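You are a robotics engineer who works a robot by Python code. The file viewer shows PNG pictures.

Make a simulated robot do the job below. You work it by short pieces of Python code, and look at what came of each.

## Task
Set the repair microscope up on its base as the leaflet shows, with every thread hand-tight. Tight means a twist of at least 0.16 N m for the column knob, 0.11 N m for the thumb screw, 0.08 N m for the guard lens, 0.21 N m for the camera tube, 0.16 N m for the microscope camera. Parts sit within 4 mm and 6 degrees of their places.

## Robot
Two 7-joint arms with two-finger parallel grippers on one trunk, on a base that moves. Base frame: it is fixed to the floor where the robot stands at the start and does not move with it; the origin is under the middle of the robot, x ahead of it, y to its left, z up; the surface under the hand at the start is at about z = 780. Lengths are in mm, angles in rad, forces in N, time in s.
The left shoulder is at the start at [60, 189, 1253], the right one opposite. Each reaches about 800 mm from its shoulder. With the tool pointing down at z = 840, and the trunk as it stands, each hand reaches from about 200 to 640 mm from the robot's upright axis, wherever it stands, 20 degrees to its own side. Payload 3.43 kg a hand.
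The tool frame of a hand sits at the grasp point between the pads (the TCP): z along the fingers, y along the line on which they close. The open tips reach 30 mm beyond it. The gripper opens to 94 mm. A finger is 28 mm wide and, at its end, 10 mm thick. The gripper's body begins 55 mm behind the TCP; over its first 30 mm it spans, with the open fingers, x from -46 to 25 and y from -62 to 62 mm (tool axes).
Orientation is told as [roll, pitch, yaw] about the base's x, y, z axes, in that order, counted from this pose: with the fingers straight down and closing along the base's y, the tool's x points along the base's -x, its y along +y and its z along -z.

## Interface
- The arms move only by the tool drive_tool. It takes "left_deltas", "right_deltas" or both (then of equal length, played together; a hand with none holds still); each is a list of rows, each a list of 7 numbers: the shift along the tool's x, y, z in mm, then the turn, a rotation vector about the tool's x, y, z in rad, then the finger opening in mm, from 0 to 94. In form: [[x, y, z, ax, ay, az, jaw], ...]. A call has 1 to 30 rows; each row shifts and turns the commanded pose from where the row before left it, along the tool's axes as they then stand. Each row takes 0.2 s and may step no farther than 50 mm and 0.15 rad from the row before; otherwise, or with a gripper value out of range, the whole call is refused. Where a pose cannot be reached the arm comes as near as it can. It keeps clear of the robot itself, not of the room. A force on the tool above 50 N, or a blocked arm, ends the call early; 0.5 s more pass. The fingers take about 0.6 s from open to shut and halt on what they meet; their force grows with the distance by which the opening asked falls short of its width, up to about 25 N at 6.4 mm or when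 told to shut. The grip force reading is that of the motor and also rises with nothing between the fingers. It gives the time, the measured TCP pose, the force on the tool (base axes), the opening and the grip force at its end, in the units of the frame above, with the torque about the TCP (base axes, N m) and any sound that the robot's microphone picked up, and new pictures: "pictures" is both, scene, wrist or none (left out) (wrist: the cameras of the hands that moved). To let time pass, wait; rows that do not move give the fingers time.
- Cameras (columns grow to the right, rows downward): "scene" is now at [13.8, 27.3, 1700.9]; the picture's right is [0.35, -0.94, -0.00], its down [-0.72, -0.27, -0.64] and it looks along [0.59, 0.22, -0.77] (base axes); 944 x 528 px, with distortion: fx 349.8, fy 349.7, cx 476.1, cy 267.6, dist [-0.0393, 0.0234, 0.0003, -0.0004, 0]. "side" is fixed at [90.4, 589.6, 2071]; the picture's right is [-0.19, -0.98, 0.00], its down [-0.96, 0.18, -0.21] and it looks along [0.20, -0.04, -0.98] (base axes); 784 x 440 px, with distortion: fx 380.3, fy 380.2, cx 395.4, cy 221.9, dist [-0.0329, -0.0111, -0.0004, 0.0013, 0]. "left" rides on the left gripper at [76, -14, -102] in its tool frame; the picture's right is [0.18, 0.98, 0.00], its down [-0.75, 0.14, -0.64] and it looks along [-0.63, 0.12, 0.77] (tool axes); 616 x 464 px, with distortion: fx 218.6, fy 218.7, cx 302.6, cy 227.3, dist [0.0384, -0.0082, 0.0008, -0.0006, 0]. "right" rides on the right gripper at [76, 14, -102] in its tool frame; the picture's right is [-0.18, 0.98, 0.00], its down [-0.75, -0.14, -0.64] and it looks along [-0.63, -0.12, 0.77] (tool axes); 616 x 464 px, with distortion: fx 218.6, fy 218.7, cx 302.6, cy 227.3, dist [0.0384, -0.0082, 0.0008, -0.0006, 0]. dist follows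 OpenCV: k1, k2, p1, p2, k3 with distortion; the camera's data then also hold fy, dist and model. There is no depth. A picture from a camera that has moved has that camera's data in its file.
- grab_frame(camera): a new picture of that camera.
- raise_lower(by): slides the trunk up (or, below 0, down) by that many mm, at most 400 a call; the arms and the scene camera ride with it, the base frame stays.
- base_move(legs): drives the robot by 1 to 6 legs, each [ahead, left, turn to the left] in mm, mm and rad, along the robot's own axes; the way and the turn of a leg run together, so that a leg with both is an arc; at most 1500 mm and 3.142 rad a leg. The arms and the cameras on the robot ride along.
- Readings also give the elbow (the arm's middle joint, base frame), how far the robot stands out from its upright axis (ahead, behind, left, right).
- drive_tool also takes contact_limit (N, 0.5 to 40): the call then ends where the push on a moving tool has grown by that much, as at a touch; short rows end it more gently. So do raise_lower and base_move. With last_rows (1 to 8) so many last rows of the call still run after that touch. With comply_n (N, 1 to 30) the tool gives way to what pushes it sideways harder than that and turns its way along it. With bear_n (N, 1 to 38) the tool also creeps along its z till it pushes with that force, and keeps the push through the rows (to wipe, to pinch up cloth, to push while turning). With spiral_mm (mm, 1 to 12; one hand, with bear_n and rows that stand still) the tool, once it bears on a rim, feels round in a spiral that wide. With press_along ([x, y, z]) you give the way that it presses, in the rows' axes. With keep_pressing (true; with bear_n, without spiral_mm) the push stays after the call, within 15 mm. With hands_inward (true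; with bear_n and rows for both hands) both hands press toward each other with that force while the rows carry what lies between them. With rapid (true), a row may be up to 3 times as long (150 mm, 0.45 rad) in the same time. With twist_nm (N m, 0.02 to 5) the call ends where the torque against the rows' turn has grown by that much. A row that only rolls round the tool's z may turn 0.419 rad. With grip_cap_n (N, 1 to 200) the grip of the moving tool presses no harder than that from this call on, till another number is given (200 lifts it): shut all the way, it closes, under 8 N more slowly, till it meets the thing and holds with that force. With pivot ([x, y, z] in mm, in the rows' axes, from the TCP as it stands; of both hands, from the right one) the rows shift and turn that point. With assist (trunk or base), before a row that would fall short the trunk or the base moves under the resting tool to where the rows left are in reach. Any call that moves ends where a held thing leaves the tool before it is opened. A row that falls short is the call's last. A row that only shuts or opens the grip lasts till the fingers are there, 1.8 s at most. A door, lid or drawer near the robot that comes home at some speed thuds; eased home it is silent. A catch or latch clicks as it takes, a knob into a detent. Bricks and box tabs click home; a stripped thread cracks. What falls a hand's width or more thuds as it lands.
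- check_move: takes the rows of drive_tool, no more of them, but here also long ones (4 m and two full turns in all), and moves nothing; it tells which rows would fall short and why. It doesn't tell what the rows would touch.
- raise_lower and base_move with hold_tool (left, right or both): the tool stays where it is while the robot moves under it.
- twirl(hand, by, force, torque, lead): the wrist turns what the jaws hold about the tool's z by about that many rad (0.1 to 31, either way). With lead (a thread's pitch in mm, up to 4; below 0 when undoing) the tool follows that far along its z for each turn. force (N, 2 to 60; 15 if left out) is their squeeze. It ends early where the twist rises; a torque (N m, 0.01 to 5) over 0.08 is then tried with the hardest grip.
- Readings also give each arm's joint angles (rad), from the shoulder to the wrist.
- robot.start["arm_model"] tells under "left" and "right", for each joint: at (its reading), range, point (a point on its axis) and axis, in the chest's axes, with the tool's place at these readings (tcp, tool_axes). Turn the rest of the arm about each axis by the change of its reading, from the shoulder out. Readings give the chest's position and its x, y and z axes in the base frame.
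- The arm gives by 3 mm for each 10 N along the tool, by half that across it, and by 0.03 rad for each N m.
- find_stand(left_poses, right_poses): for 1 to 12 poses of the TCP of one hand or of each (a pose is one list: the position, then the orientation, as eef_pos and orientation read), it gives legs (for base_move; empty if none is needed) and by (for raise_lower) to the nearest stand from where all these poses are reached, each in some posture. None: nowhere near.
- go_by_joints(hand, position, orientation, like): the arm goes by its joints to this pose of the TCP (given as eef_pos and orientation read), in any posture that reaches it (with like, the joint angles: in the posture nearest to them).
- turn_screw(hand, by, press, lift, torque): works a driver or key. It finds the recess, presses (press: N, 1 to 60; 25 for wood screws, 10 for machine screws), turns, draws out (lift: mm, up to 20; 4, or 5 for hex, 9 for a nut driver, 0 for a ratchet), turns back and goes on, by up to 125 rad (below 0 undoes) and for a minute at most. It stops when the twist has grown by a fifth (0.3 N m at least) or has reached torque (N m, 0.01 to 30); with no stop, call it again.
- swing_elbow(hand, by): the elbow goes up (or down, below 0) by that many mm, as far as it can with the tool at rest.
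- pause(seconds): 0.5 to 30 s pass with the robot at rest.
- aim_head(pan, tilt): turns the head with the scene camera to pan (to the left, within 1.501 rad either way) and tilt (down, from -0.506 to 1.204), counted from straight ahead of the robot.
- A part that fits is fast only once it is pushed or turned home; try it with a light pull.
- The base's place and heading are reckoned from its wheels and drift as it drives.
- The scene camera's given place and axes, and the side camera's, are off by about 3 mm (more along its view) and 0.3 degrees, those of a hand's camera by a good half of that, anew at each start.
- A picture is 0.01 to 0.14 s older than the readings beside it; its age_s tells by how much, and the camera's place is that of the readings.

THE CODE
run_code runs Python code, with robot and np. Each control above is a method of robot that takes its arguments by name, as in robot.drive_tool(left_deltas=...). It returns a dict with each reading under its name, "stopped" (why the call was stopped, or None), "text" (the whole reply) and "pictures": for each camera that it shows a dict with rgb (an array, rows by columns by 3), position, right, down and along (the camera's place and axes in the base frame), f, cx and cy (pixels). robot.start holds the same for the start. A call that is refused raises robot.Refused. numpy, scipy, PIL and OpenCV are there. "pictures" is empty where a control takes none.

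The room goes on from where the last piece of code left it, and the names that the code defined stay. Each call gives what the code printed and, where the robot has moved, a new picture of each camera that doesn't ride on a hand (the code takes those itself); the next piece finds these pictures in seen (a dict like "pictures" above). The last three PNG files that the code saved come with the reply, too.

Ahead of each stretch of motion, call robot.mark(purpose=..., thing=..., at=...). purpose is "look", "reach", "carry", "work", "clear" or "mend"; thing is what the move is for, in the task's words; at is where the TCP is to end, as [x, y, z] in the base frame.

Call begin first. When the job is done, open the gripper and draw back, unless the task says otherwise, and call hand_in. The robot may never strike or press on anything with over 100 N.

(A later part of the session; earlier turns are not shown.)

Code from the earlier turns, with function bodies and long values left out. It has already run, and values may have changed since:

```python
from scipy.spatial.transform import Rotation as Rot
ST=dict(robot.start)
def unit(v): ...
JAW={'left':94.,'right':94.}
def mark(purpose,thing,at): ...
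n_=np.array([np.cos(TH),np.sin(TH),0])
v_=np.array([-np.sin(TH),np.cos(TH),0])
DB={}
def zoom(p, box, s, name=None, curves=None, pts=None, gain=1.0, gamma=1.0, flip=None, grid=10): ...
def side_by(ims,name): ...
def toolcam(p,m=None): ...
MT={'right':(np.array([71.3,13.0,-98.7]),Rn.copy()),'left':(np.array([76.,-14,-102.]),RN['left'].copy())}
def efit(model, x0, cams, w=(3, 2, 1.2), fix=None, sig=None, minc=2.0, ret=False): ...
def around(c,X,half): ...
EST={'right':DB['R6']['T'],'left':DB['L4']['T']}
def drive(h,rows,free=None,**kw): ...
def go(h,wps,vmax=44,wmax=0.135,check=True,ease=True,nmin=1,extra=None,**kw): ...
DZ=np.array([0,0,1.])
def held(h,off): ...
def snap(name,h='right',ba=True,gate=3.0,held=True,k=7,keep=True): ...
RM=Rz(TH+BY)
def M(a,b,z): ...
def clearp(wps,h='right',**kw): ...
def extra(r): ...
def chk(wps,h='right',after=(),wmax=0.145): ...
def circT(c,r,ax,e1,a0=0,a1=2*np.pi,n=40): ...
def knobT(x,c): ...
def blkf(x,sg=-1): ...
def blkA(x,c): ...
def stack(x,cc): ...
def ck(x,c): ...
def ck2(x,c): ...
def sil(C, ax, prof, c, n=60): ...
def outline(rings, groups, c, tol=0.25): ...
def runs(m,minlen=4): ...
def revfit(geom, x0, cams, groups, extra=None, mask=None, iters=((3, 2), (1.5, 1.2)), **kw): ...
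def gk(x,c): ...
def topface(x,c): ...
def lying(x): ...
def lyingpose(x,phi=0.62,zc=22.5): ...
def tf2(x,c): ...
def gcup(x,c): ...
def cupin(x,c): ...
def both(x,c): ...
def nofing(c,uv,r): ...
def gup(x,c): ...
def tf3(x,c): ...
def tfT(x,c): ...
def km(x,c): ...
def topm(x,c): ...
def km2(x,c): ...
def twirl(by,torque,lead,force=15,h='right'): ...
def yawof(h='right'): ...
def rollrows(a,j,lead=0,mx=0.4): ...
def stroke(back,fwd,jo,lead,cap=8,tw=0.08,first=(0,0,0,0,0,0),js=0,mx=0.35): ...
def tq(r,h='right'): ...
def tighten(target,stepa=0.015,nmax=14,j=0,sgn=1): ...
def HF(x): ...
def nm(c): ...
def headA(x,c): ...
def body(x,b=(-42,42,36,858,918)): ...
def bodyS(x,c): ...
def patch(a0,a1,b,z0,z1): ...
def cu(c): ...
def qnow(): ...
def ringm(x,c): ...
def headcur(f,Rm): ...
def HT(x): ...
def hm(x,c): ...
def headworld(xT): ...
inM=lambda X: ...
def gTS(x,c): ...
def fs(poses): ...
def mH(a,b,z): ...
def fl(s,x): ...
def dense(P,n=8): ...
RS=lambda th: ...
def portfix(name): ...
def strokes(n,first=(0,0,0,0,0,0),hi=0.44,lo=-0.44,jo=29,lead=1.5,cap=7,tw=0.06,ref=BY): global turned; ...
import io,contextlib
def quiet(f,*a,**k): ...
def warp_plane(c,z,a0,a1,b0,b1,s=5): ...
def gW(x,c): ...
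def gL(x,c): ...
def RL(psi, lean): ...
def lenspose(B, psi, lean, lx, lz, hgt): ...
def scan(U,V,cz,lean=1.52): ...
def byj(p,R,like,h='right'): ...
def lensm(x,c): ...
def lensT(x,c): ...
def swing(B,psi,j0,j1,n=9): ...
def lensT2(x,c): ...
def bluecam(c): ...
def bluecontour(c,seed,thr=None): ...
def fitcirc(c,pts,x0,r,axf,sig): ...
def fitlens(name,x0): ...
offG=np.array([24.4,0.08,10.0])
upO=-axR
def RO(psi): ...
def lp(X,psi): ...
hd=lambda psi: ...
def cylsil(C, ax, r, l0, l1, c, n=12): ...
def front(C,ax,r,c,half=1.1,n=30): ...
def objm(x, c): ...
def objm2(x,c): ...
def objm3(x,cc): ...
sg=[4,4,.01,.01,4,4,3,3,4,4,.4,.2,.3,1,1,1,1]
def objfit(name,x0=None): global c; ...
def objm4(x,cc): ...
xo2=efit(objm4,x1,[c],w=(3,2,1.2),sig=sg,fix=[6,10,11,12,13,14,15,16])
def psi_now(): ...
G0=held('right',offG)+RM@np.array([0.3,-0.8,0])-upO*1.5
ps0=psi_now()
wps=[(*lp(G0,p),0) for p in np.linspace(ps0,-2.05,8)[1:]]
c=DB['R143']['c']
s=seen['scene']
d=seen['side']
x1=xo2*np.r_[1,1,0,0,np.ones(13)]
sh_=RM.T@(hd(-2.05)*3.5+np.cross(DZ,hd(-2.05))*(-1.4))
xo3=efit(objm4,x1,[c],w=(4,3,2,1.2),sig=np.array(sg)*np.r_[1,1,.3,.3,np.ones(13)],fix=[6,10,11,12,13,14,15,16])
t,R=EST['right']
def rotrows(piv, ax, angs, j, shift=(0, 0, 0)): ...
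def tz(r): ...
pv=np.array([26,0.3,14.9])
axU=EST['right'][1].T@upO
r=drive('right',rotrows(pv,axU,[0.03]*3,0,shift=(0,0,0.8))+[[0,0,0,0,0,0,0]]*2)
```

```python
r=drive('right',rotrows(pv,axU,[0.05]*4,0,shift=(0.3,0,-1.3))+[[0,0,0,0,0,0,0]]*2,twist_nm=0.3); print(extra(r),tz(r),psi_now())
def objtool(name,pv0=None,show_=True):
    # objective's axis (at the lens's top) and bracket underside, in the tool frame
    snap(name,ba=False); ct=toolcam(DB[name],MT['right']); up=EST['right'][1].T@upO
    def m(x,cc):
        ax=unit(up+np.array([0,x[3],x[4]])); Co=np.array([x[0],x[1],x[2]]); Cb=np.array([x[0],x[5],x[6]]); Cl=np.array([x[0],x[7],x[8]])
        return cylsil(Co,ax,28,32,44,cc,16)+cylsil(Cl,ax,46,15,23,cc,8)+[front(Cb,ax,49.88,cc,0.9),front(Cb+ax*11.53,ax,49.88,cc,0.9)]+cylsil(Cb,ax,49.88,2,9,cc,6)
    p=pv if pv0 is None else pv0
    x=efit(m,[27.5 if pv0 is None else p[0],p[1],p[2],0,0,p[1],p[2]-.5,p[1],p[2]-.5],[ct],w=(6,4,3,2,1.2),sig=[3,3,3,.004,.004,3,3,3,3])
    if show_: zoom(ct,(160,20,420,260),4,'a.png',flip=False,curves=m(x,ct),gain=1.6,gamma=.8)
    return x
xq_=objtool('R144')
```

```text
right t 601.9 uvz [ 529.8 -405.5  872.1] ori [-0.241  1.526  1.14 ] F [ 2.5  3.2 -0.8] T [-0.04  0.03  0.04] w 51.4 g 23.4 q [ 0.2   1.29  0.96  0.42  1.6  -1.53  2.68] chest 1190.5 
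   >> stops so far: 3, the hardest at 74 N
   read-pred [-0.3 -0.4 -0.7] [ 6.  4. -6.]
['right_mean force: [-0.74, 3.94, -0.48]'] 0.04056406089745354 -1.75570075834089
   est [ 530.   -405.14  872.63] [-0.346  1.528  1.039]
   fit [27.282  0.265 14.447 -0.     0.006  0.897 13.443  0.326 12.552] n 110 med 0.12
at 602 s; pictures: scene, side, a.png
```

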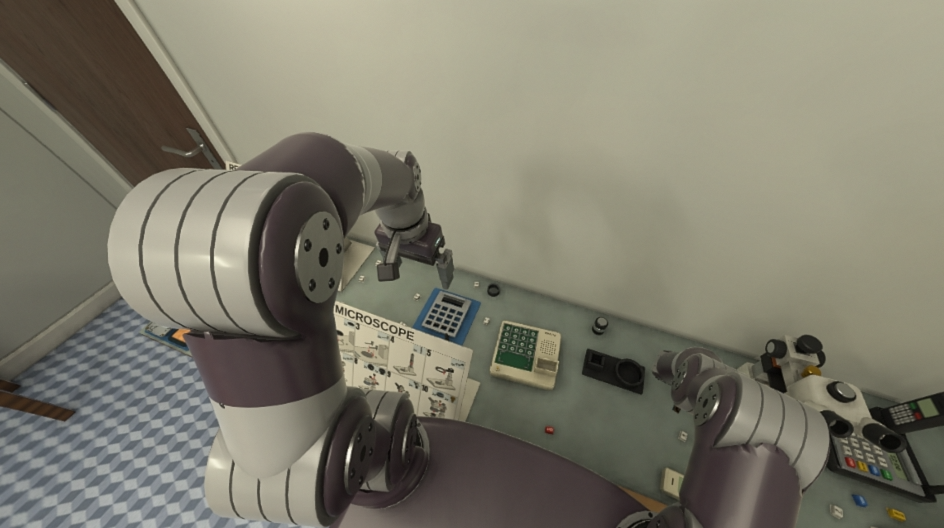

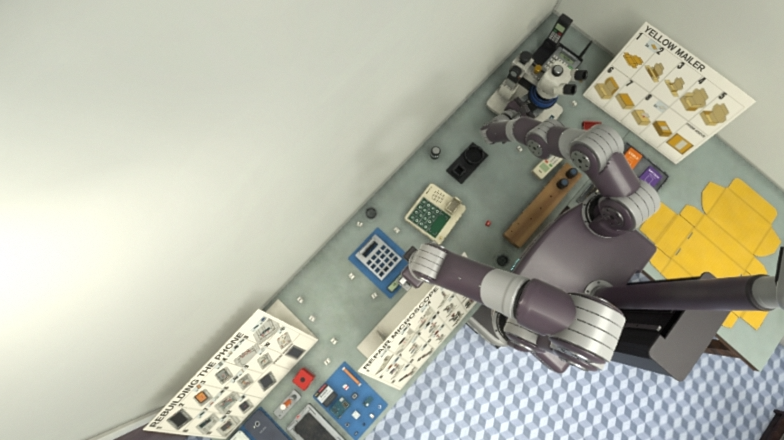

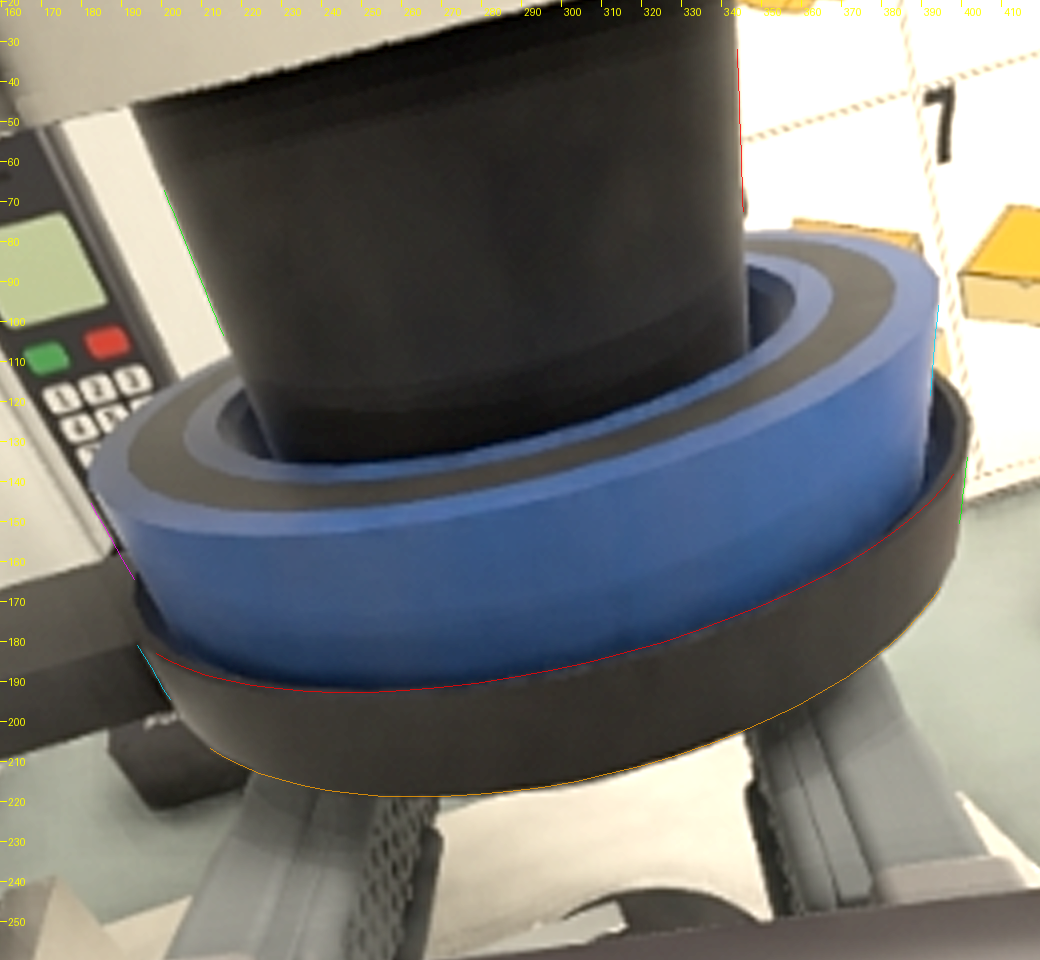

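```python
pv=np.array([26,0.3,14.4]); d=-1.27-psi_now()
r=drive('right',rotrows(pv,axU,[d/5]*5,0,shift=(0.2,0,-1.0))+[[0,0,0,0,0,0,0]]*2,twist_nm=0.3); print(extra(r),tz(r),psi_now())
if not r['stopped']:
    r=drive('right',[[-1.2,0,0,0,0,0,0]]+[[0,0,0,0,0,0,0]]*2); print(extra(r))
xq_=objtool('R145')
```

```text
right t 603.4 uvz [ 522.6 -404.2  872.3] ori [-0.395  1.536  1.476] F [ 4.6  3.4 -0.3] T [-0.03  0.25  0.11] w 50.7 g 23.4 q [ 0.28  1.    1.35  0.6   1.02 -1.44  3.  ] chest 1190.5 
   >> stops so far: 3, the hardest at 74 N
   read-pred [-0.   0.2 -0.5] [-2.  2. -1.]
['right_mean force: [2.06, 5.28, -0.87]'] 0.11016036161258914 -1.270334165514137
right t 604.1 uvz [ 522.6 -404.2  872.2] ori [-0.445  1.535  1.427] F [4.  3.5 0.9] T [-0.01  0.26  0.11] w 50.7 g 23.3 q [ 0.28  1.01  1.35  0.6   1.02 -1.44  3.  ] chest 1190.6 
   >> stops so far: 3, the hardest at 74 N
   read-pred [-0.   0.1  0.9] [-0. -1.  1.]
['right_mean force: [2.18, 5.34, 1.55]']
   est [ 522.65 -404.26  871.55] [-0.427  1.535  1.444]
   fit [25.888 -0.014 14.228 -0.001  0.036  0.078 14.639  0.046 13.334] n 115 med 0.11
at 604 s; pictures: scene, side, a.png
```

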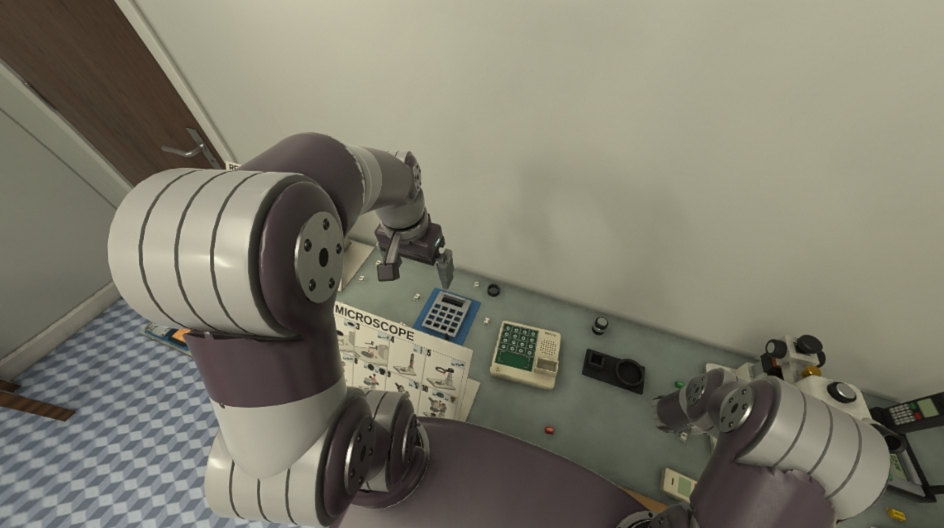

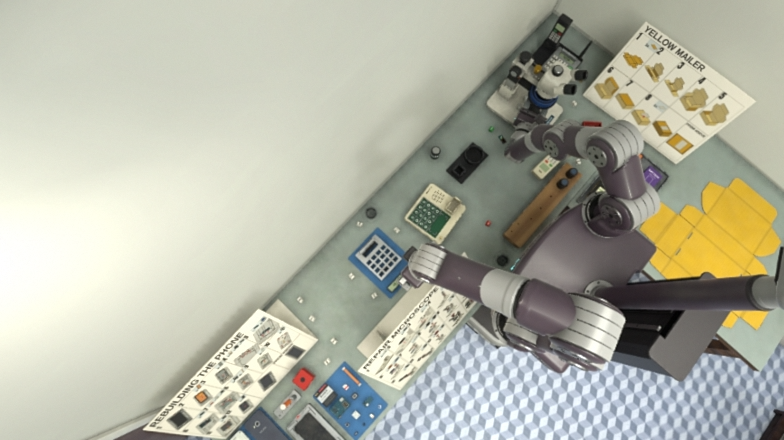

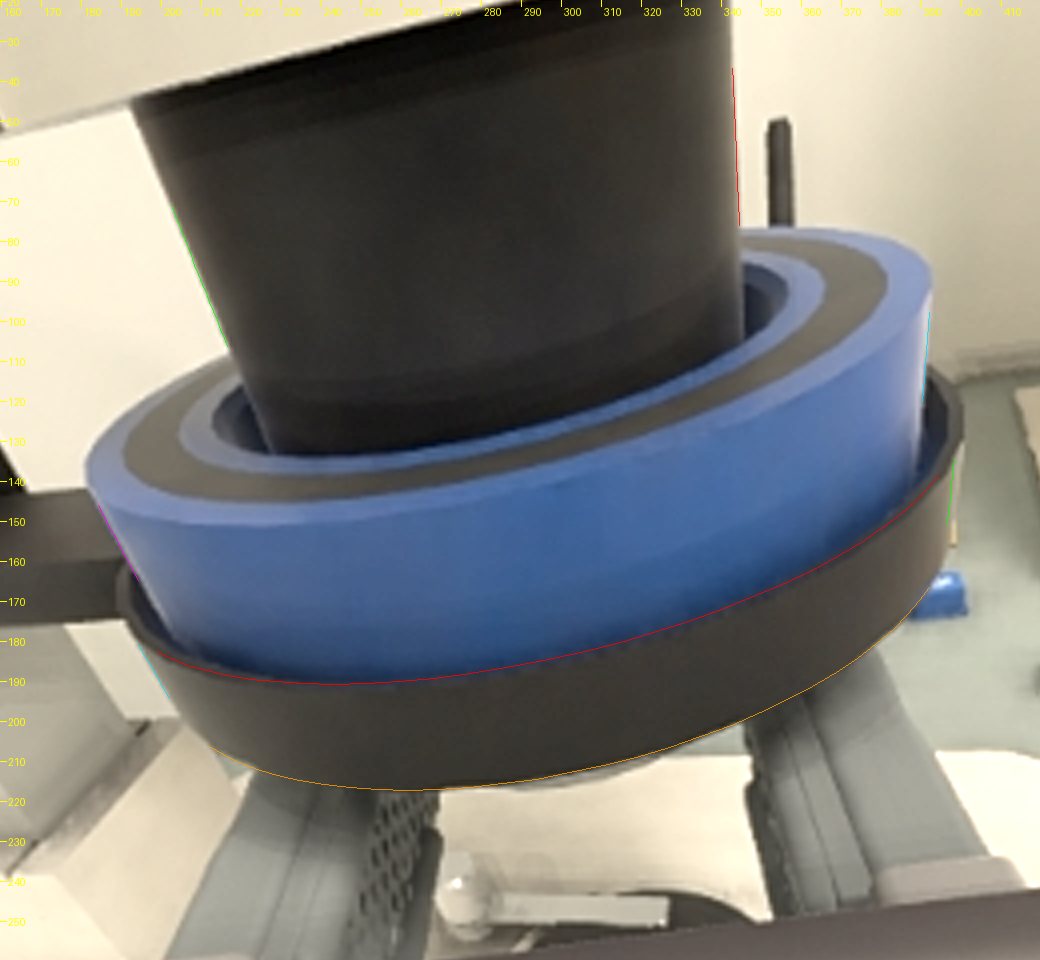

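```python
turnedL=0.78
r=drive('right',[[0.8,0,0,0,0,0,66]])
xa=objtool('R146',pv0=[26.5,0,14],show_=False); print('open, at the end of the stroke',xa[:3],psi_now())
pvL=np.array([26,0,8.5]); axU=EST['right'][1].T@upO
d=-2.0-psi_now(); ws=np.array([.5,1,1,1,1,1,.5]); ws/=ws.sum()
sh0=np.array([xa[0]-26.3,xa[1],xa[2]-8.5])
rows=[[*(sh0*.6),0,0,0,66]]+rotrows(pvL,axU,d*ws,66,shift=sh0*.4)
r=drive('right',rows); print(tz(r))
xb=objtool('R147',pv0=[26.5,0,9]); print('open, at the start',xb[:3],psi_now())
```

```text
right t 605.5 uvz [ 521.8 -406.2  872.6] ori [-0.556  1.531  1.312] F [ 0.3  0.1 -0.4] T [0.06 0.01 0.  ] w 65.8 g 0.1 q [ 0.28  1.    1.35  0.6   1.02 -1.44  3.  ] chest 1190.3 
   >> stops so far: 3, the hardest at 74 N
   read-pred [-0.8 -1.9  0.3] [ 3. -6. -4.]
   est [ 522.43 -404.77  872.41] [-0.462  1.534  1.408]
   fit [26.854  2.2   13.809 -0.008  0.019 -2.233 12.96  -2.484 12.526] n 98 med 0.18
open, at the end of the stroke [26.854  2.2   13.809] -1.2710039830796047
right t 607.5 uvz [ 527.2 -413.   871.8] ori [-0.244  1.523  0.896] F [ 0.6  0.4 -0.1] T [-0.02  0.02 -0.04] w 65.8 g 0.0 q [ 0.23  1.51  0.7   0.3   1.77 -1.66  2.53] chest 1190.3 
   >> stops so far: 3, the hardest at 74 N
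   read-pred [-0.8 -2.2 -1. ] [ 4.  2. -1.]
-0.03965436467630012
   est [ 527.55 -411.85  872.32] [-0.286  1.524  0.854]
   fit [26.875 -2.127  4.496 -0.004  0.021 -1.288  4.298 -0.019  9.23 ] n 110 med 0.13
open, at the start [26.875 -2.127  4.496] -2.0007988345878265
at 608 s; pictures: scene, side, a.png
```

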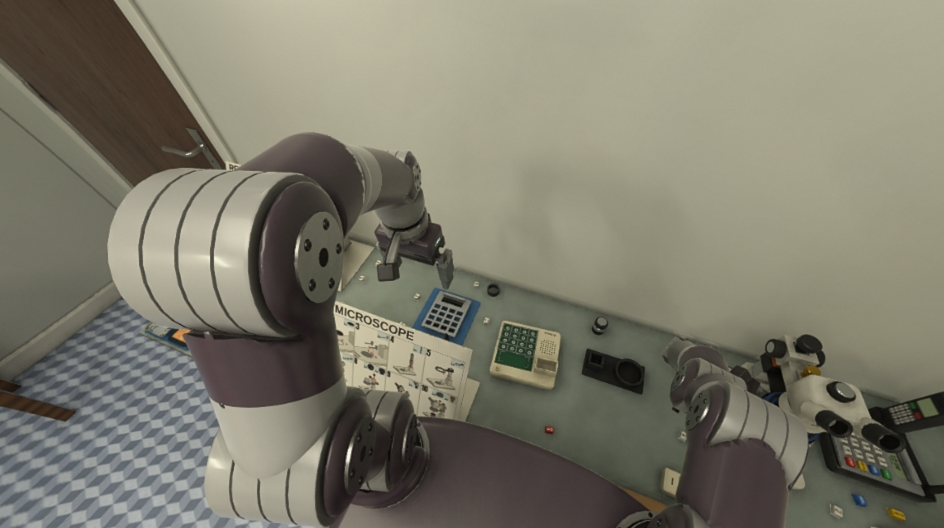

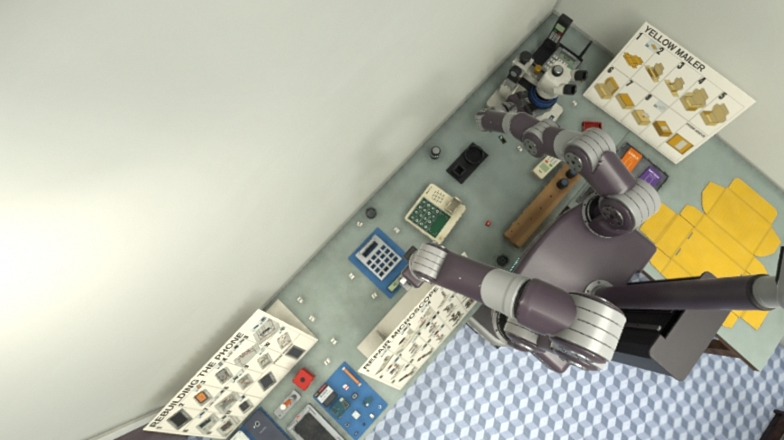

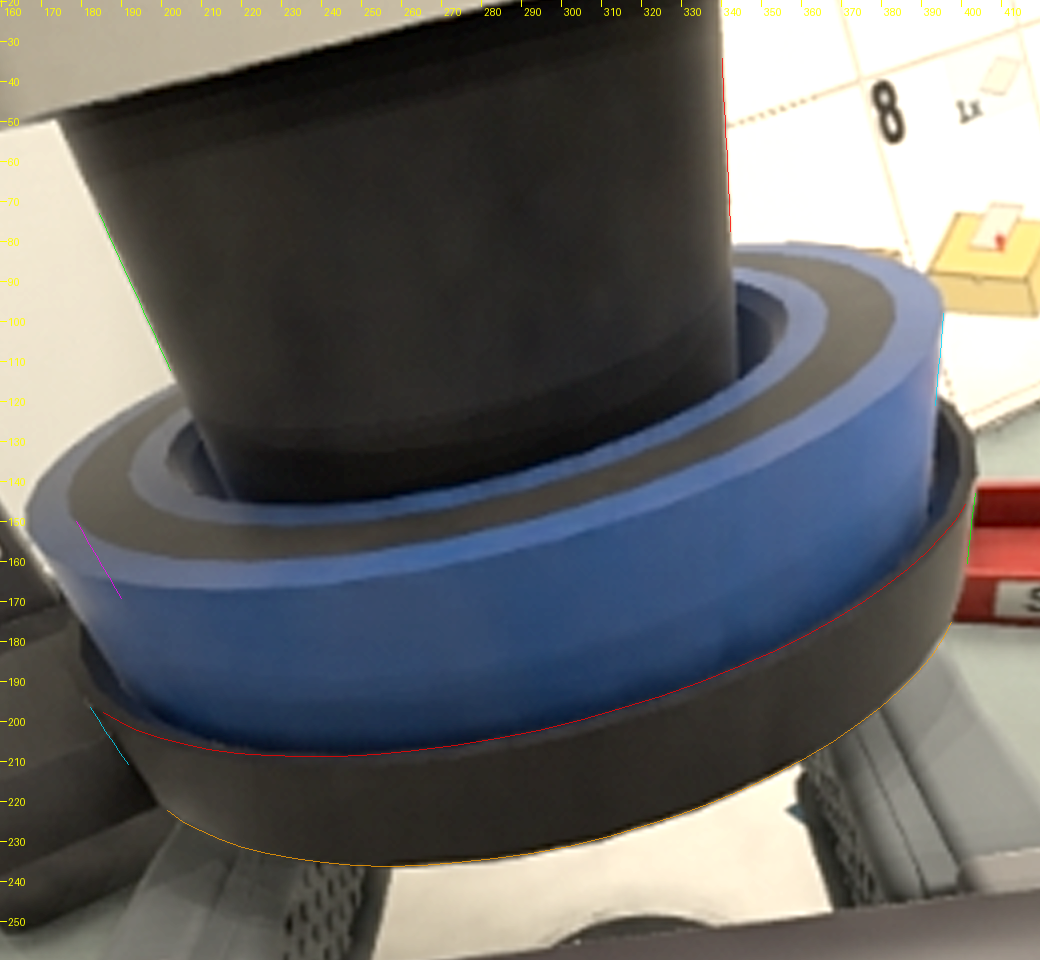

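```python
WS=np.array([.55,1,1,1,1,.55]); WS/=WS.sum()
def lstrokes(n,first=(0,0,0),skip_back=False,cap=8,tw=0.09,lo=-2.0,hi=-1.27,jo=64,pitch=0.75):
    global turnedL
    for i in range(n):
        sh_=np.array(first,float) if i==0 else np.zeros(3)
        if i==0 and skip_back: rows=[[*sh_,0,0,0,jo],[0,0,0,0,0,0,jo]]
        else: rows=[[0,0,0,0,0,0,jo]]+rotrows(pvL,axU,((lo-psi_now()) if i==0 else (lo-hi))*WS,jo,shift=sh_)
        r=drive('right',rows+[[0,0,0,0,0,0,0]],grip_cap_n=cap)
        if r['stopped']: return r
        r=drive('right',rotrows(pvL,axU,(hi-lo)*WS,0,shift=axU*pitch*(hi-lo)/6.283),twist_nm=tw,grip_cap_n=cap)
        turnedL+=psi_now()-lo; print('  ** turned %.2f twist %.3f psi %.3f'%(turnedL,-tz(r),psi_now()),[l for l in extra(r) if 'mean' not in l])
        if r['stopped']: break
    return r
r=quiet(lstrokes,3,first=(0.5,-2.0,-3.8),skip_back=True)
xa=objtool('R148',pv0=[26.3,0,8.5])
```

```text
right t 609.4 uvz [ 530.6 -409.4  873. ] ori [-0.352  1.524  0.787] F [ 0.9  1.5 -0.1] T [ 0.02  0.03 -0.01] w 53.8 g 7.5 q [ 0.22  1.53  0.67  0.29  1.78 -1.67  2.52] chest 1191.7 
right t 611.0 uvz [ 523.6 -409.1  871.9] ori [-0.39   1.529  1.486] F [2.7 1.3 0.6] T [-0.   -0.02  0.02] w 53.6 g 6.4 q [ 0.29  1.    1.37  0.58  1.   -1.42  2.99] chest 1191.8 
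  ** turned 1.51 twist -0.020 psi -1.268 []
right t 614.2 uvz [ 529.8 -409.   872.8] ori [-0.265  1.516  0.871] F [2.3 0.3 0.1] T [0.04 0.09 0.01] w 54.4 g 7.3 q [ 0.22  1.52  0.69  0.28  1.78 -1.66  2.52] chest 1191.3 
right t 615.9 uvz [ 525.3 -407.   872.6] ori [-0.49   1.53   1.387] F [3.6 1.  0.7] T [0.03 0.03 0.05] w 53.5 g 5.9 q [ 0.29  1.    1.38  0.56  1.   -1.42  2.99] chest 1191.3 
  ** turned 2.24 twist -0.049 psi -1.268 []
right t 619.5 uvz [ 529.7 -408.4  872.8] ori [-0.248  1.522  0.894] F [-1.   0.1 -0.3] T [-0.05 -0.02 -0.02] w 54.2 g 6.9 q [ 0.22  1.52  0.7   0.27  1.78 -1.67  2.51] chest 1191.3 
right t 621.0 uvz [ 523.9 -407.6  873.1] ori [-0.483  1.529  1.393] F [ 1.8  1.3 -0.6] T [0.01 0.04 0.01] w 53.7 g 7.2 q [ 0.29  1.    1.39  0.54  1.01 -1.42  2.98] chest 1191.3 
  ** turned 2.98 twist -0.010 psi -1.267 []

   est [ 523.79 -407.76  872.93] [-0.466  1.529  1.409]
   fit [25.018 -0.04   9.055 -0.001  0.037 -0.034 10.208  0.023  8.979] n 116 med 0.15
at 621 s; pictures: scene, side, a.png
```

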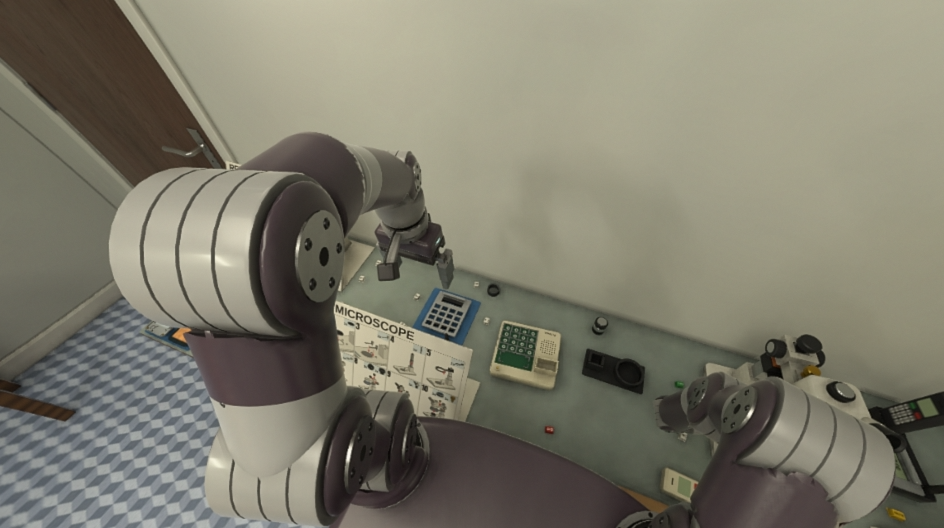

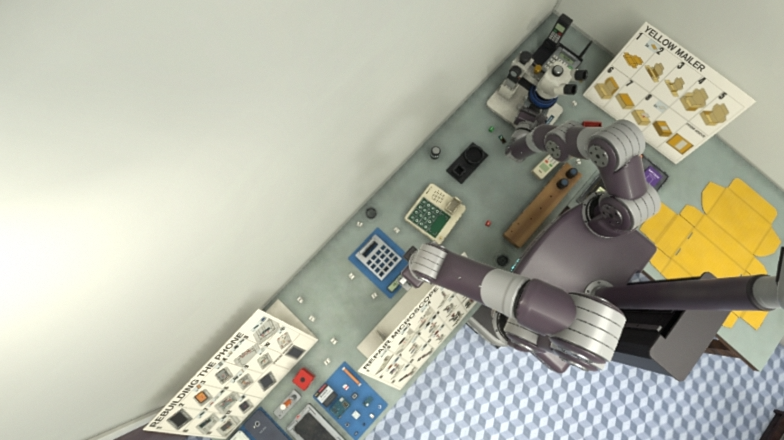

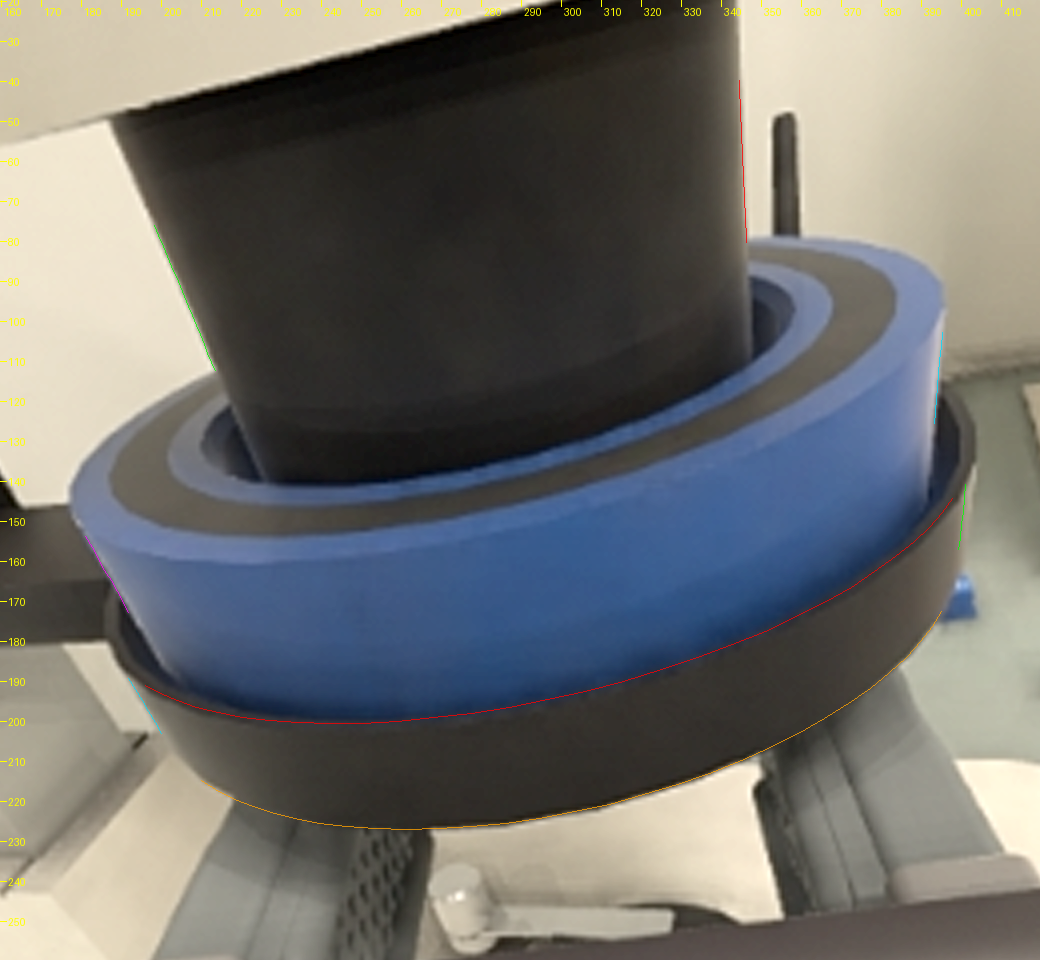

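```python
def lstrokes(n,first=(0,0,0),js=52.3,tw=0.09,lo=-2.0,hi=-1.27,jo=63,pitch=0.75):
    global turnedL
    for i in range(n):
        sh_=np.array(first,float) if i==0 else np.zeros(3)
        rows=[[0,0,0,0,0,0,jo]]+rotrows(pvL,axU,((lo-psi_now()) if i==0 else (lo-hi))*WS,jo,shift=sh_)
        r=drive('right',rows+[[0,0,0,0,0,0,js]],grip_cap_n=200)
        if r['stopped']: return r
        r=drive('right',rotrows(pvL,axU,(hi-lo)*WS,js,shift=axU*pitch*(hi-lo)/6.283),twist_nm=tw)
        turnedL+=psi_now()-lo; print('  ** turned %.2f twist %.3f psi %.3f'%(turnedL,-tz(r),psi_now()),[l for l in extra(r) if 'mean' not in l])
        if r['stopped']: break
    return r
cor=EST['right'][1].T@(n_*0.4+v_*0.2)
r=quiet(lstrokes,8,first=cor)
xa=objtool('R149',pv0=[25,0,8.5],show_=False)
```

```text
right t 623.8 uvz [ 530.7 -408.9  874.2] ori [-0.332  1.52   0.803] F [ 0.1 -1.7  0.7] T [-0.02 -0.01  0.  ] w 54.6 g 7.1 q [ 0.22  1.52  0.7   0.26  1.78 -1.67  2.51] chest 1191.3 
right t 625.4 uvz [ 525.2 -408.4  873.2] ori [-0.409  1.529  1.469] F [1.5 0.8 0.2] T [ 0.   -0.05  0.04] w 53.8 g 5.1 q [ 0.29  0.99  1.41  0.52  1.01 -1.41  2.97] chest 1191.3 
  ** turned 3.71 twist -0.040 psi -1.268 []
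right t 627.7 uvz [ 530.3 -408.9  874.7] ori [-0.285  1.519  0.85 ] F [0.4 0.1 0.1] T [0.   0.   0.04] w 54.1 g 7.0 q [ 0.22  1.5   0.7   0.29  1.78 -1.67  2.52] chest 1187.7 
right t 629.3 uvz [ 525.4 -407.5  873.6] ori [-0.479  1.528  1.394] F [1.5 2.1 0.7] T [-0.01 -0.06  0.02] w 53.4 g 5.3 q [ 0.29  0.98  1.39  0.57  1.01 -1.42  2.99] chest 1188.5 
  ** turned 4.44 twist -0.020 psi -1.270 []
right t 632.1 uvz [ 531.7 -408.7  872.5] ori [-0.232  1.522  0.905] F [ 1.3 -1.3  0.7] T [-0.01 -0.03 -0.02] w 54.3 g 6.5 q [ 0.22  1.51  0.69  0.27  1.78 -1.67  2.51] chest 1188.0 
right t 633.9 uvz [ 524.7 -407.6  873.5] ori [-0.446  1.529  1.426] F [1.9 2.7 0.3] T [0.02 0.01 0.01] w 53.7 g 5.3 q [ 0.29  0.98  1.4   0.55  1.01 -1.42  2.98] chest 1188.0 
  ** turned 5.17 twist -0.010 psi -1.271 []
right t 636.6 uvz [ 530.5 -408.5  872. ] ori [-0.327  1.517  0.807] F [ 1.5  1.4 -0.9] T [-0.02 -0.02  0.01] w 54.1 g 7.0 q [ 0.22  1.51  0.7   0.26  1.78 -1.67  2.51] chest 1188.0 
right t 638.2 uvz [ 525.2 -407.5  872.8] ori [-0.479  1.528  1.391] F [2.2 3.  0.7] T [-0.08  0.03  0.03] w 52.9 g 4.5 q [ 0.29  0.98  1.41  0.53  1.02 -1.42  2.97] chest 1187.4 
  ** turned 5.89 twist -0.031 psi -1.273 []
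right t 640.7 uvz [ 531.5 -407.8  871.8] ori [-0.288  1.521  0.847] F [0.8 0.7 0.6] T [ 0.02  0.04 -0.01] w 53.7 g 4.2 q [ 0.22  1.52  0.7   0.25  1.78 -1.68  2.5 ] chest 1187.4 
right t 642.3 uvz [ 524.6 -408.   873.6] ori [-0.414  1.532  1.458] F [-0.2  2.5  0.6] T [-0.02 -0.03  0.02] w 53.1 g 3.5 q [ 0.29  0.98  1.42  0.51  1.02 -1.41  2.96] chest 1187.8 
  ** turned 6.62 twist -0.020 psi -1.272 []
right t 644.8 uvz [ 532.1 -408.2  871.5] ori [-0.302  1.523  0.834] F [0.6 0.6 1.7] T [0.03 0.   0.  ] w 53.7 g 3.7 q [ 0.22  1.51  0.69  0.28  1.78 -1.67  2.52] chest 1186.9 
right t 647.0 uvz [ 524.3 -408.1  872.5] ori [-0.367  1.529  1.498] F [ 0.9  3.3 -0.5] T [-0.03  0.01  0.  ] w 53.4 g 2.0 q [ 0.29  0.98  1.38  0.57  1.02 -1.42  2.98] chest 1186.8 
  ** turned 7.35 twist -0.000 psi -1.275 []
right t 649.8 uvz [ 530.6 -410.3  871.8] ori [-0.274  1.521  0.86 ] F [-2.1 -1.  -0.4] T [0.03 0.01 0.03] w 54.1 g 7.5 q [ 0.22  1.52  0.69  0.27  1.78 -1.67  2.51] chest 1186.8 
right t 651.4 uvz [ 525.1 -410.   873.1] ori [-0.387  1.532  1.489] F [2.7 2.2 0.8] T [ 0.01 -0.02  0.  ] w 53.7 g 5.9 q [ 0.29  0.98  1.4   0.55  1.01 -1.42  2.98] chest 1186.8 
  ** turned 8.08 twist 0.000 psi -1.271 []
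right t 654.1 uvz [ 530.9 -408.8  873.3] ori [-0.277  1.524  0.856] F [-0.2  0.7  0.5] T [ 0.   -0.03  0.04] w 54.5 g 6.9 q [ 0.22  1.51  0.7   0.26  1.78 -1.68  2.5 ] chest 1186.8 
right t 655.7 uvz [ 525.6 -407.   872.8] ori [-0.461  1.532  1.412] F [3.1 1.  0.4] T [ 0.01 -0.02  0.02] w 53.4 g 5.5 q [ 0.29  0.98  1.41  0.53  1.01 -1.42  2.97] chest 1186.8 
  ** turned 8.80 twist -0.020 psi -1.272 []

   est [ 525.02 -407.91  872.9 ] [-0.438  1.532  1.431]
   fit [25.733 -0.118 11.023  0.001 -0.     0.044 10.631  0.067  9.907] n 94 med 0.08
at 656 s; pictures: scene, side
```

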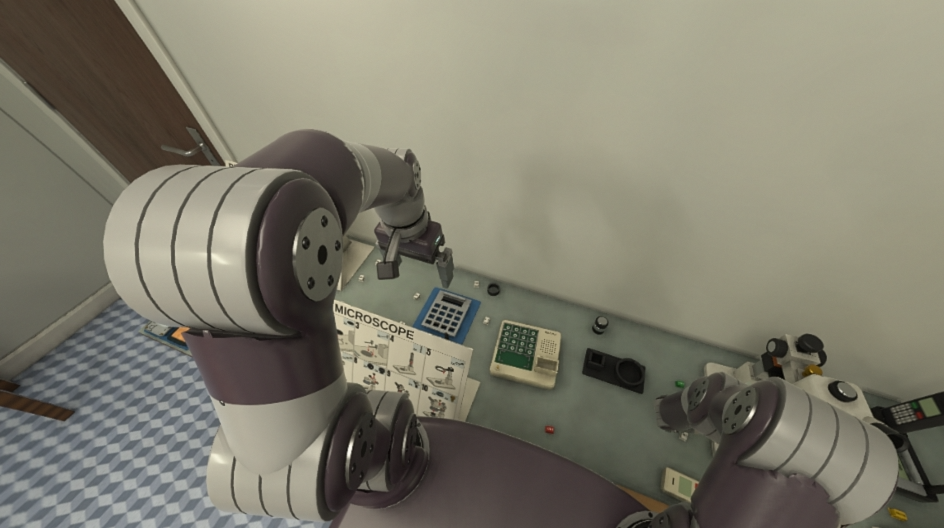

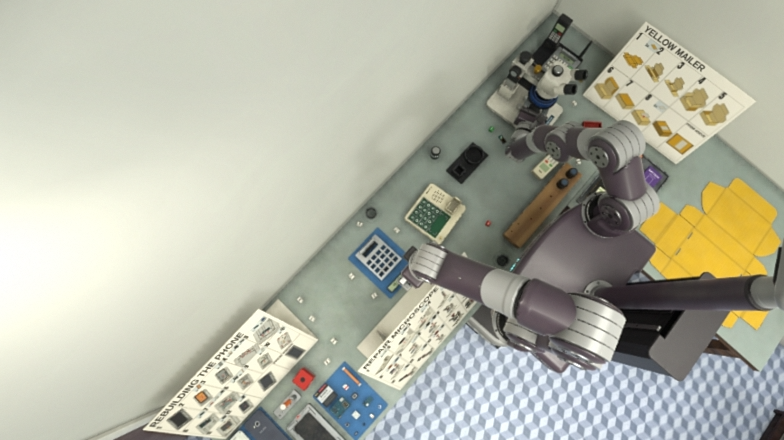

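```python
def terse(f,*a,**k):
    b=io.StringIO()
    with contextlib.redirect_stdout(b): r=f(*a,**k)
    L=b.getvalue().split('\n'); out=[]
    for i,l in enumerate(L):
        if l.startswith('  **'):
            p=[q for q in L[:i] if q.startswith('right')][-1]; out.append(l+'  '+p[p.find('uvz'):p.find('ori')]+p[p.find(' F '):p.find(' q ')])
        elif 'STOP' in l or 'heard' in l or 'sound' in l: out.append(l)
    print('\n'.join(out)); return r
cor=EST['right'][1].T@(n_*0.3+v_*0.3)+np.array([0,0,2.0]); pvL=np.array([26,0,8.0])
r=terse(lstrokes,10,first=cor,js=51.6)
xa=objtool('R150',pv0=[25,0,8.5],show_=False)
```

```text
** turned 9.53 twist 0.010 psi -1.270 []  uvz [ 525.5 -410.7  872.4]  F [ 2.2 -2.7  2.1] T [ 0.03  0.04 -0.01] w 54.9 g 12.0
  ** turned 10.26 twist 0.000 psi -1.271 []  uvz [ 525.9 -411.4  872.8]  F [ 2.5 -0.8 -0.1] T [0.   0.07 0.  ] w 54.9 g 12.3
  ** turned 10.99 twist -0.010 psi -1.271 []  uvz [ 525.  -411.1  873. ]  F [ 2.8 -0.9  2.4] T [-0.   -0.02  0.01] w 54.9 g 11.9
  ** turned 11.72 twist 0.000 psi -1.272 []  uvz [ 526.8 -412.7  872.3]  F [ 2.4 -1.  -0.7] T [ 0.03 -0.01  0.  ] w 54.9 g 12.1
  ** turned 12.45 twist -0.010 psi -1.272 []  uvz [ 525.5 -408.9  872.2]  F [ 3.5 -0.8  1.6] T [ 0.02 -0.    0.01] w 53.9 g 9.3
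  ** turned 13.18 twist 0.050 psi -1.270 []  uvz [ 526.  -409.4  872.3]  F [ 1.5 -1.1  1.8] T [-0.02 -0.01 -0.05] w 54.0 g 8.9
  ** turned 13.90 twist -0.010 psi -1.274 []  uvz [ 525.9 -409.4  873.2]  F [ 3.  -0.2 -0.4] T [0.01 0.04 0.01] w 54.1 g 8.9
  ** turned 14.63 twist -0.081 psi -1.271 []  uvz [ 525.3 -410.2  873.4]  F [1.  1.9 0.3] T [-0.05  0.03  0.08] w 54.2 g 9.3
  ** turned 15.36 twist -0.030 psi -1.274 []  uvz [ 525.9 -409.7  872.7]  F [ 2.6 -0.7 -0.5] T [-0.02  0.04  0.03] w 54.8 g 11.5
  ** turned 16.09 twist -0.011 psi -1.272 []  uvz [ 526.3 -409.7  872.9]  F [ 3.2 -0.9  0.6] T [-0.04  0.    0.01] w 54.8 g 11.7
   est [ 525.32 -410.04  872.79] [-0.402  1.528  1.468]
   fit [25.369  0.296  7.016 -0.004  0.037  0.178  8.069  0.275  6.951] n 113 med 0.14
at 699 s; pictures: scene, side
```

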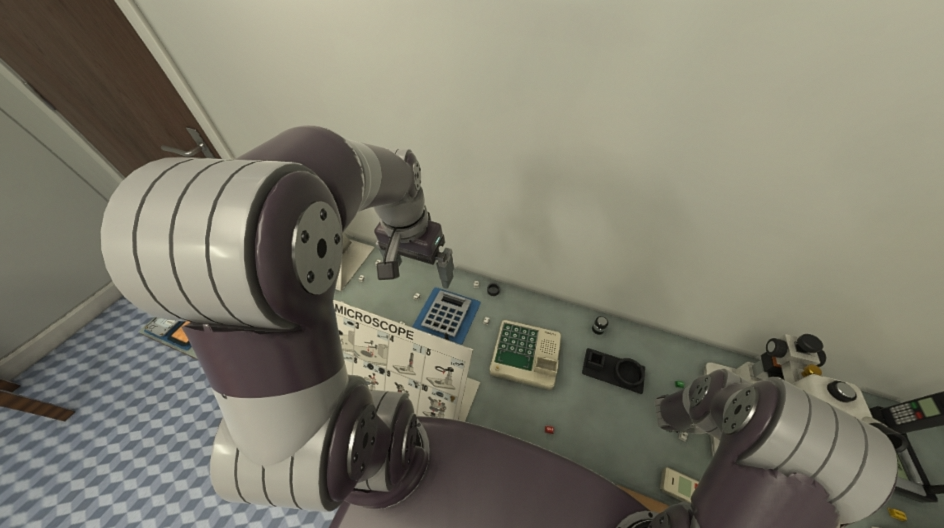

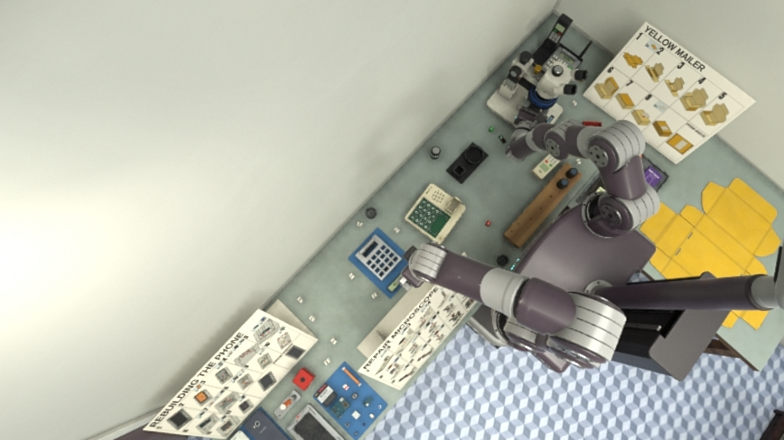

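```python
cor=EST['right'][1].T@(n_*0.3)+np.array([1.6,0,-0.3])
r=terse(lstrokes,12,first=cor,js=51.9); print(ST['chest position'])
xa=objtool('R151',pv0=[24,0,8],show_=True)
```

```text
** turned 16.82 twist -0.030 psi -1.269 []  uvz [ 526.4 -409.9  874.6]  F [ 1.8  0.2 -0.5] T [-0.02  0.12  0.03] w 54.1 g 8.4
  ** turned 17.55 twist -0.010 psi -1.269 []  uvz [ 527.  -409.9  875.4]  F [ 1.4 -0.7  4.1] T [-0.03 -0.05  0.01] w 53.9 g 9.6
  ** turned 18.28 twist 0.010 psi -1.266 []  uvz [ 524.9 -409.2  874.8]  F [0.1 0.5 0.2] T [-0.01  0.05 -0.01] w 54.1 g 6.9
  ** turned 19.01 twist 0.000 psi -1.268 []  uvz [ 525.6 -409.8  874.1]  F [ 3.3  0.1 -0.1] T [0.02 0.02 0.  ] w 53.9 g 9.2
  ** turned 19.74 twist -0.030 psi -1.271 []  uvz [ 524.9 -408.9  874.1]  F [-0.2  1.3  0.2] T [-0.01 -0.01  0.03] w 54.1 g 9.0
  ** turned 20.47 twist 0.020 psi -1.272 []  uvz [ 525.9 -408.9  873.7]  F [ 0.8  0.7 -0.7] T [-0.02  0.11 -0.02] w 54.9 g 9.2
  ** turned 21.20 twist 0.020 psi -1.272 []  uvz [ 525.5 -409.4  874. ]  F [ 3.5 -1.5  0.6] T [ 0.01  0.03 -0.02] w 54.7 g 9.3
  ** turned 21.93 twist -0.061 psi -1.269 []  uvz [ 524.5 -407.9  874.1]  F [2.3 0.9 0. ] T [-0.05 -0.    0.06] w 53.3 g 7.9
  ** turned 22.66 twist 0.011 psi -1.272 []  uvz [ 525.1 -409.   874.3]  F [ 1.  -0.6 -0.7] T [ 0.06 -0.03 -0.01] w 53.5 g 7.4
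  ** turned 23.39 twist 0.010 psi -1.270 []  uvz [ 525.7 -408.   874.1]  F [-0.3  1.4 -0.2] T [-0.   -0.02 -0.01] w 53.5 g 5.1
  ** turned 24.12 twist 0.030 psi -1.273 []  uvz [ 525.3 -409.   873.6]  F [0.1 1.2 0. ] T [-0.01 -0.03 -0.03] w 53.7 g 6.4
  ** turned 24.84 twist 0.030 psi -1.275 []  uvz [ 525.9 -408.8  874. ]  F [ 1.1 -1.1  1.2] T [ 0.03  0.02 -0.03] w 54.5 g 9.1
[42.5, 111.0, 1187.8]
   est [ 525.4  -408.82  874.32] [-0.46   1.53   1.407]
   fit [23.648  1.704  4.892 -0.007  0.041  0.408  8.869  0.572  7.54 ] n 112 med 0.17
at 752 s; pictures: scene, side, a.png
```

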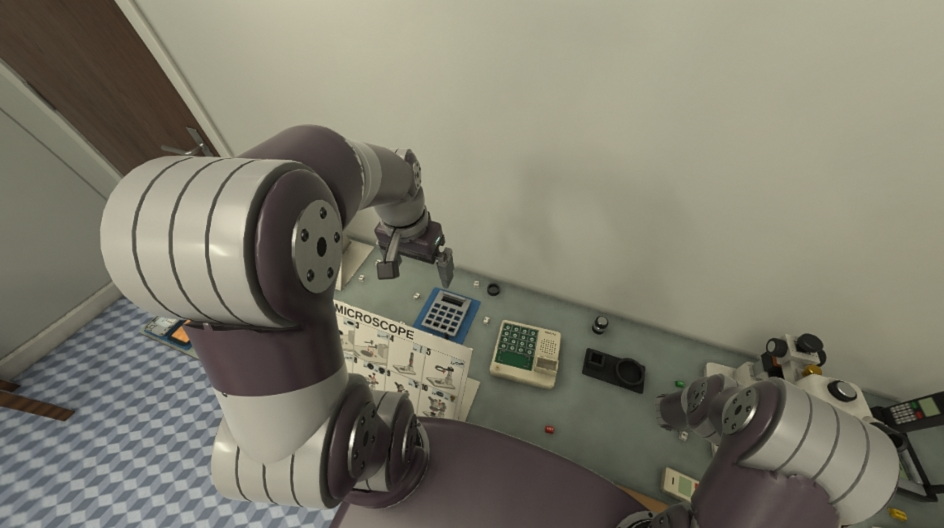

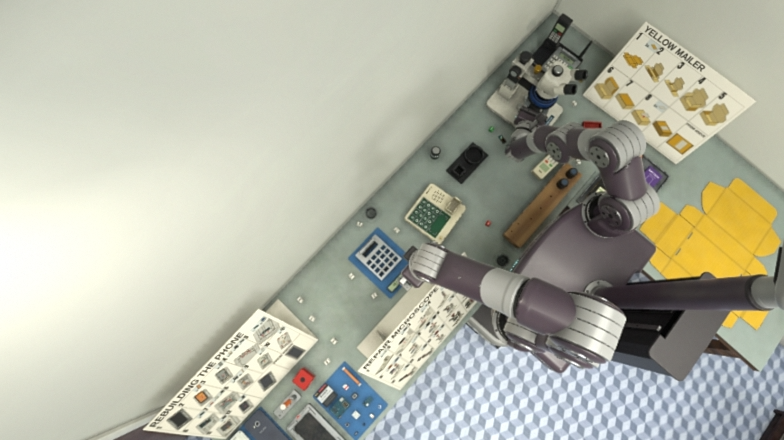

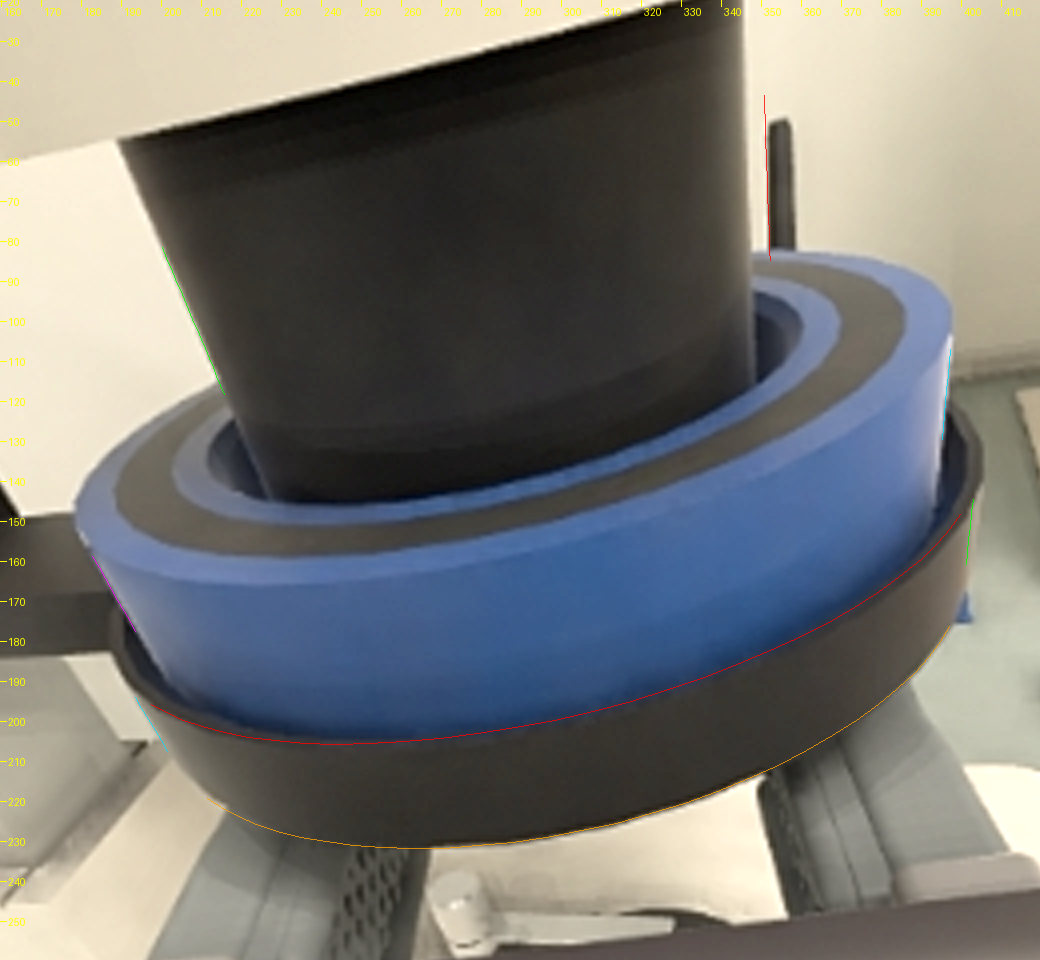

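```python
r=terse(lstrokes,14,first=(0.5,0,0.8),js=51.7); print(psi_now())
```

```text
** turned 25.58 twist 0.040 psi -1.266 []  uvz [ 524.1 -409.6  874.8]  F [ 2.2  1.8 -0.1] T [-0.    0.03 -0.04] w 53.8 g 5.1
  ** turned 26.31 twist 0.079 psi -1.267 []  uvz [ 524.  -407.9  874.7]  F [-1.4  2.2  2.5] T [-0.05 -0.   -0.08] w 52.4 g 5.1
  ** turned 27.05 twist -0.000 psi -1.263 []  uvz [ 524.8 -408.   875.2]  F [0.2 4.2 1. ] T [-0.01 -0.08  0.  ] w 53.1 g 5.1
  ** turned 27.78 twist 0.049 psi -1.268 []  uvz [ 523.9 -407.4  874.3]  F [0.5 4.1 2. ] T [-0.06 -0.05 -0.05] w 52.8 g 4.2
  ** turned 28.51 twist 0.099 psi -1.268 []  uvz [ 525.2 -407.2  875.6]  F [0.1 3.9 1.1] T [-0.05 -0.05 -0.1 ] w 52.8 g 4.1
  ** turned 29.24 twist -0.001 psi -1.267 []  uvz [ 524.5 -407.6  875. ]  F [-2.2  4.2  0.8] T [-0.04 -0.08  0.  ] w 52.6 g 4.1
  ** turned 29.98 twist 0.119 psi -1.266 []  uvz [ 524.6 -406.3  874.6]  F [-0.3  4.7  0.4] T [-0.07 -0.03 -0.12] w 52.4 g 3.8
  ** turned 30.71 twist 0.099 psi -1.266 []  uvz [ 524.8 -406.8  873.6]  F [-1.   4.7 -0.9] T [-0.03 -0.13 -0.1 ] w 52.4 g 3.9
right t 795.4 uvz [ 527.  -408.5  875.6] ori [-0.429  1.527  1.258] F [-0.3  1.3 -0.2] T [-0.01 -0.03  0.09] w 55.0 g 8.7 q [ 0.24  1.04  1.3   0.49  1.26 -1.43  2.86] chest 1185.1 STOP stopped in row 6 (right hand): the held thing left the tool; the commanded pose is now the measured one
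  ** turned 31.26 twist -0.090 psi -1.455 []  uvz [ 527.  -408.5  875.6]  F [-0.3  1.3 -0.2] T [-0.01 -0.03  0.09] w 55.0 g 8.7
-1.4545245104867797
at 795 s; pictures: scene, side
```

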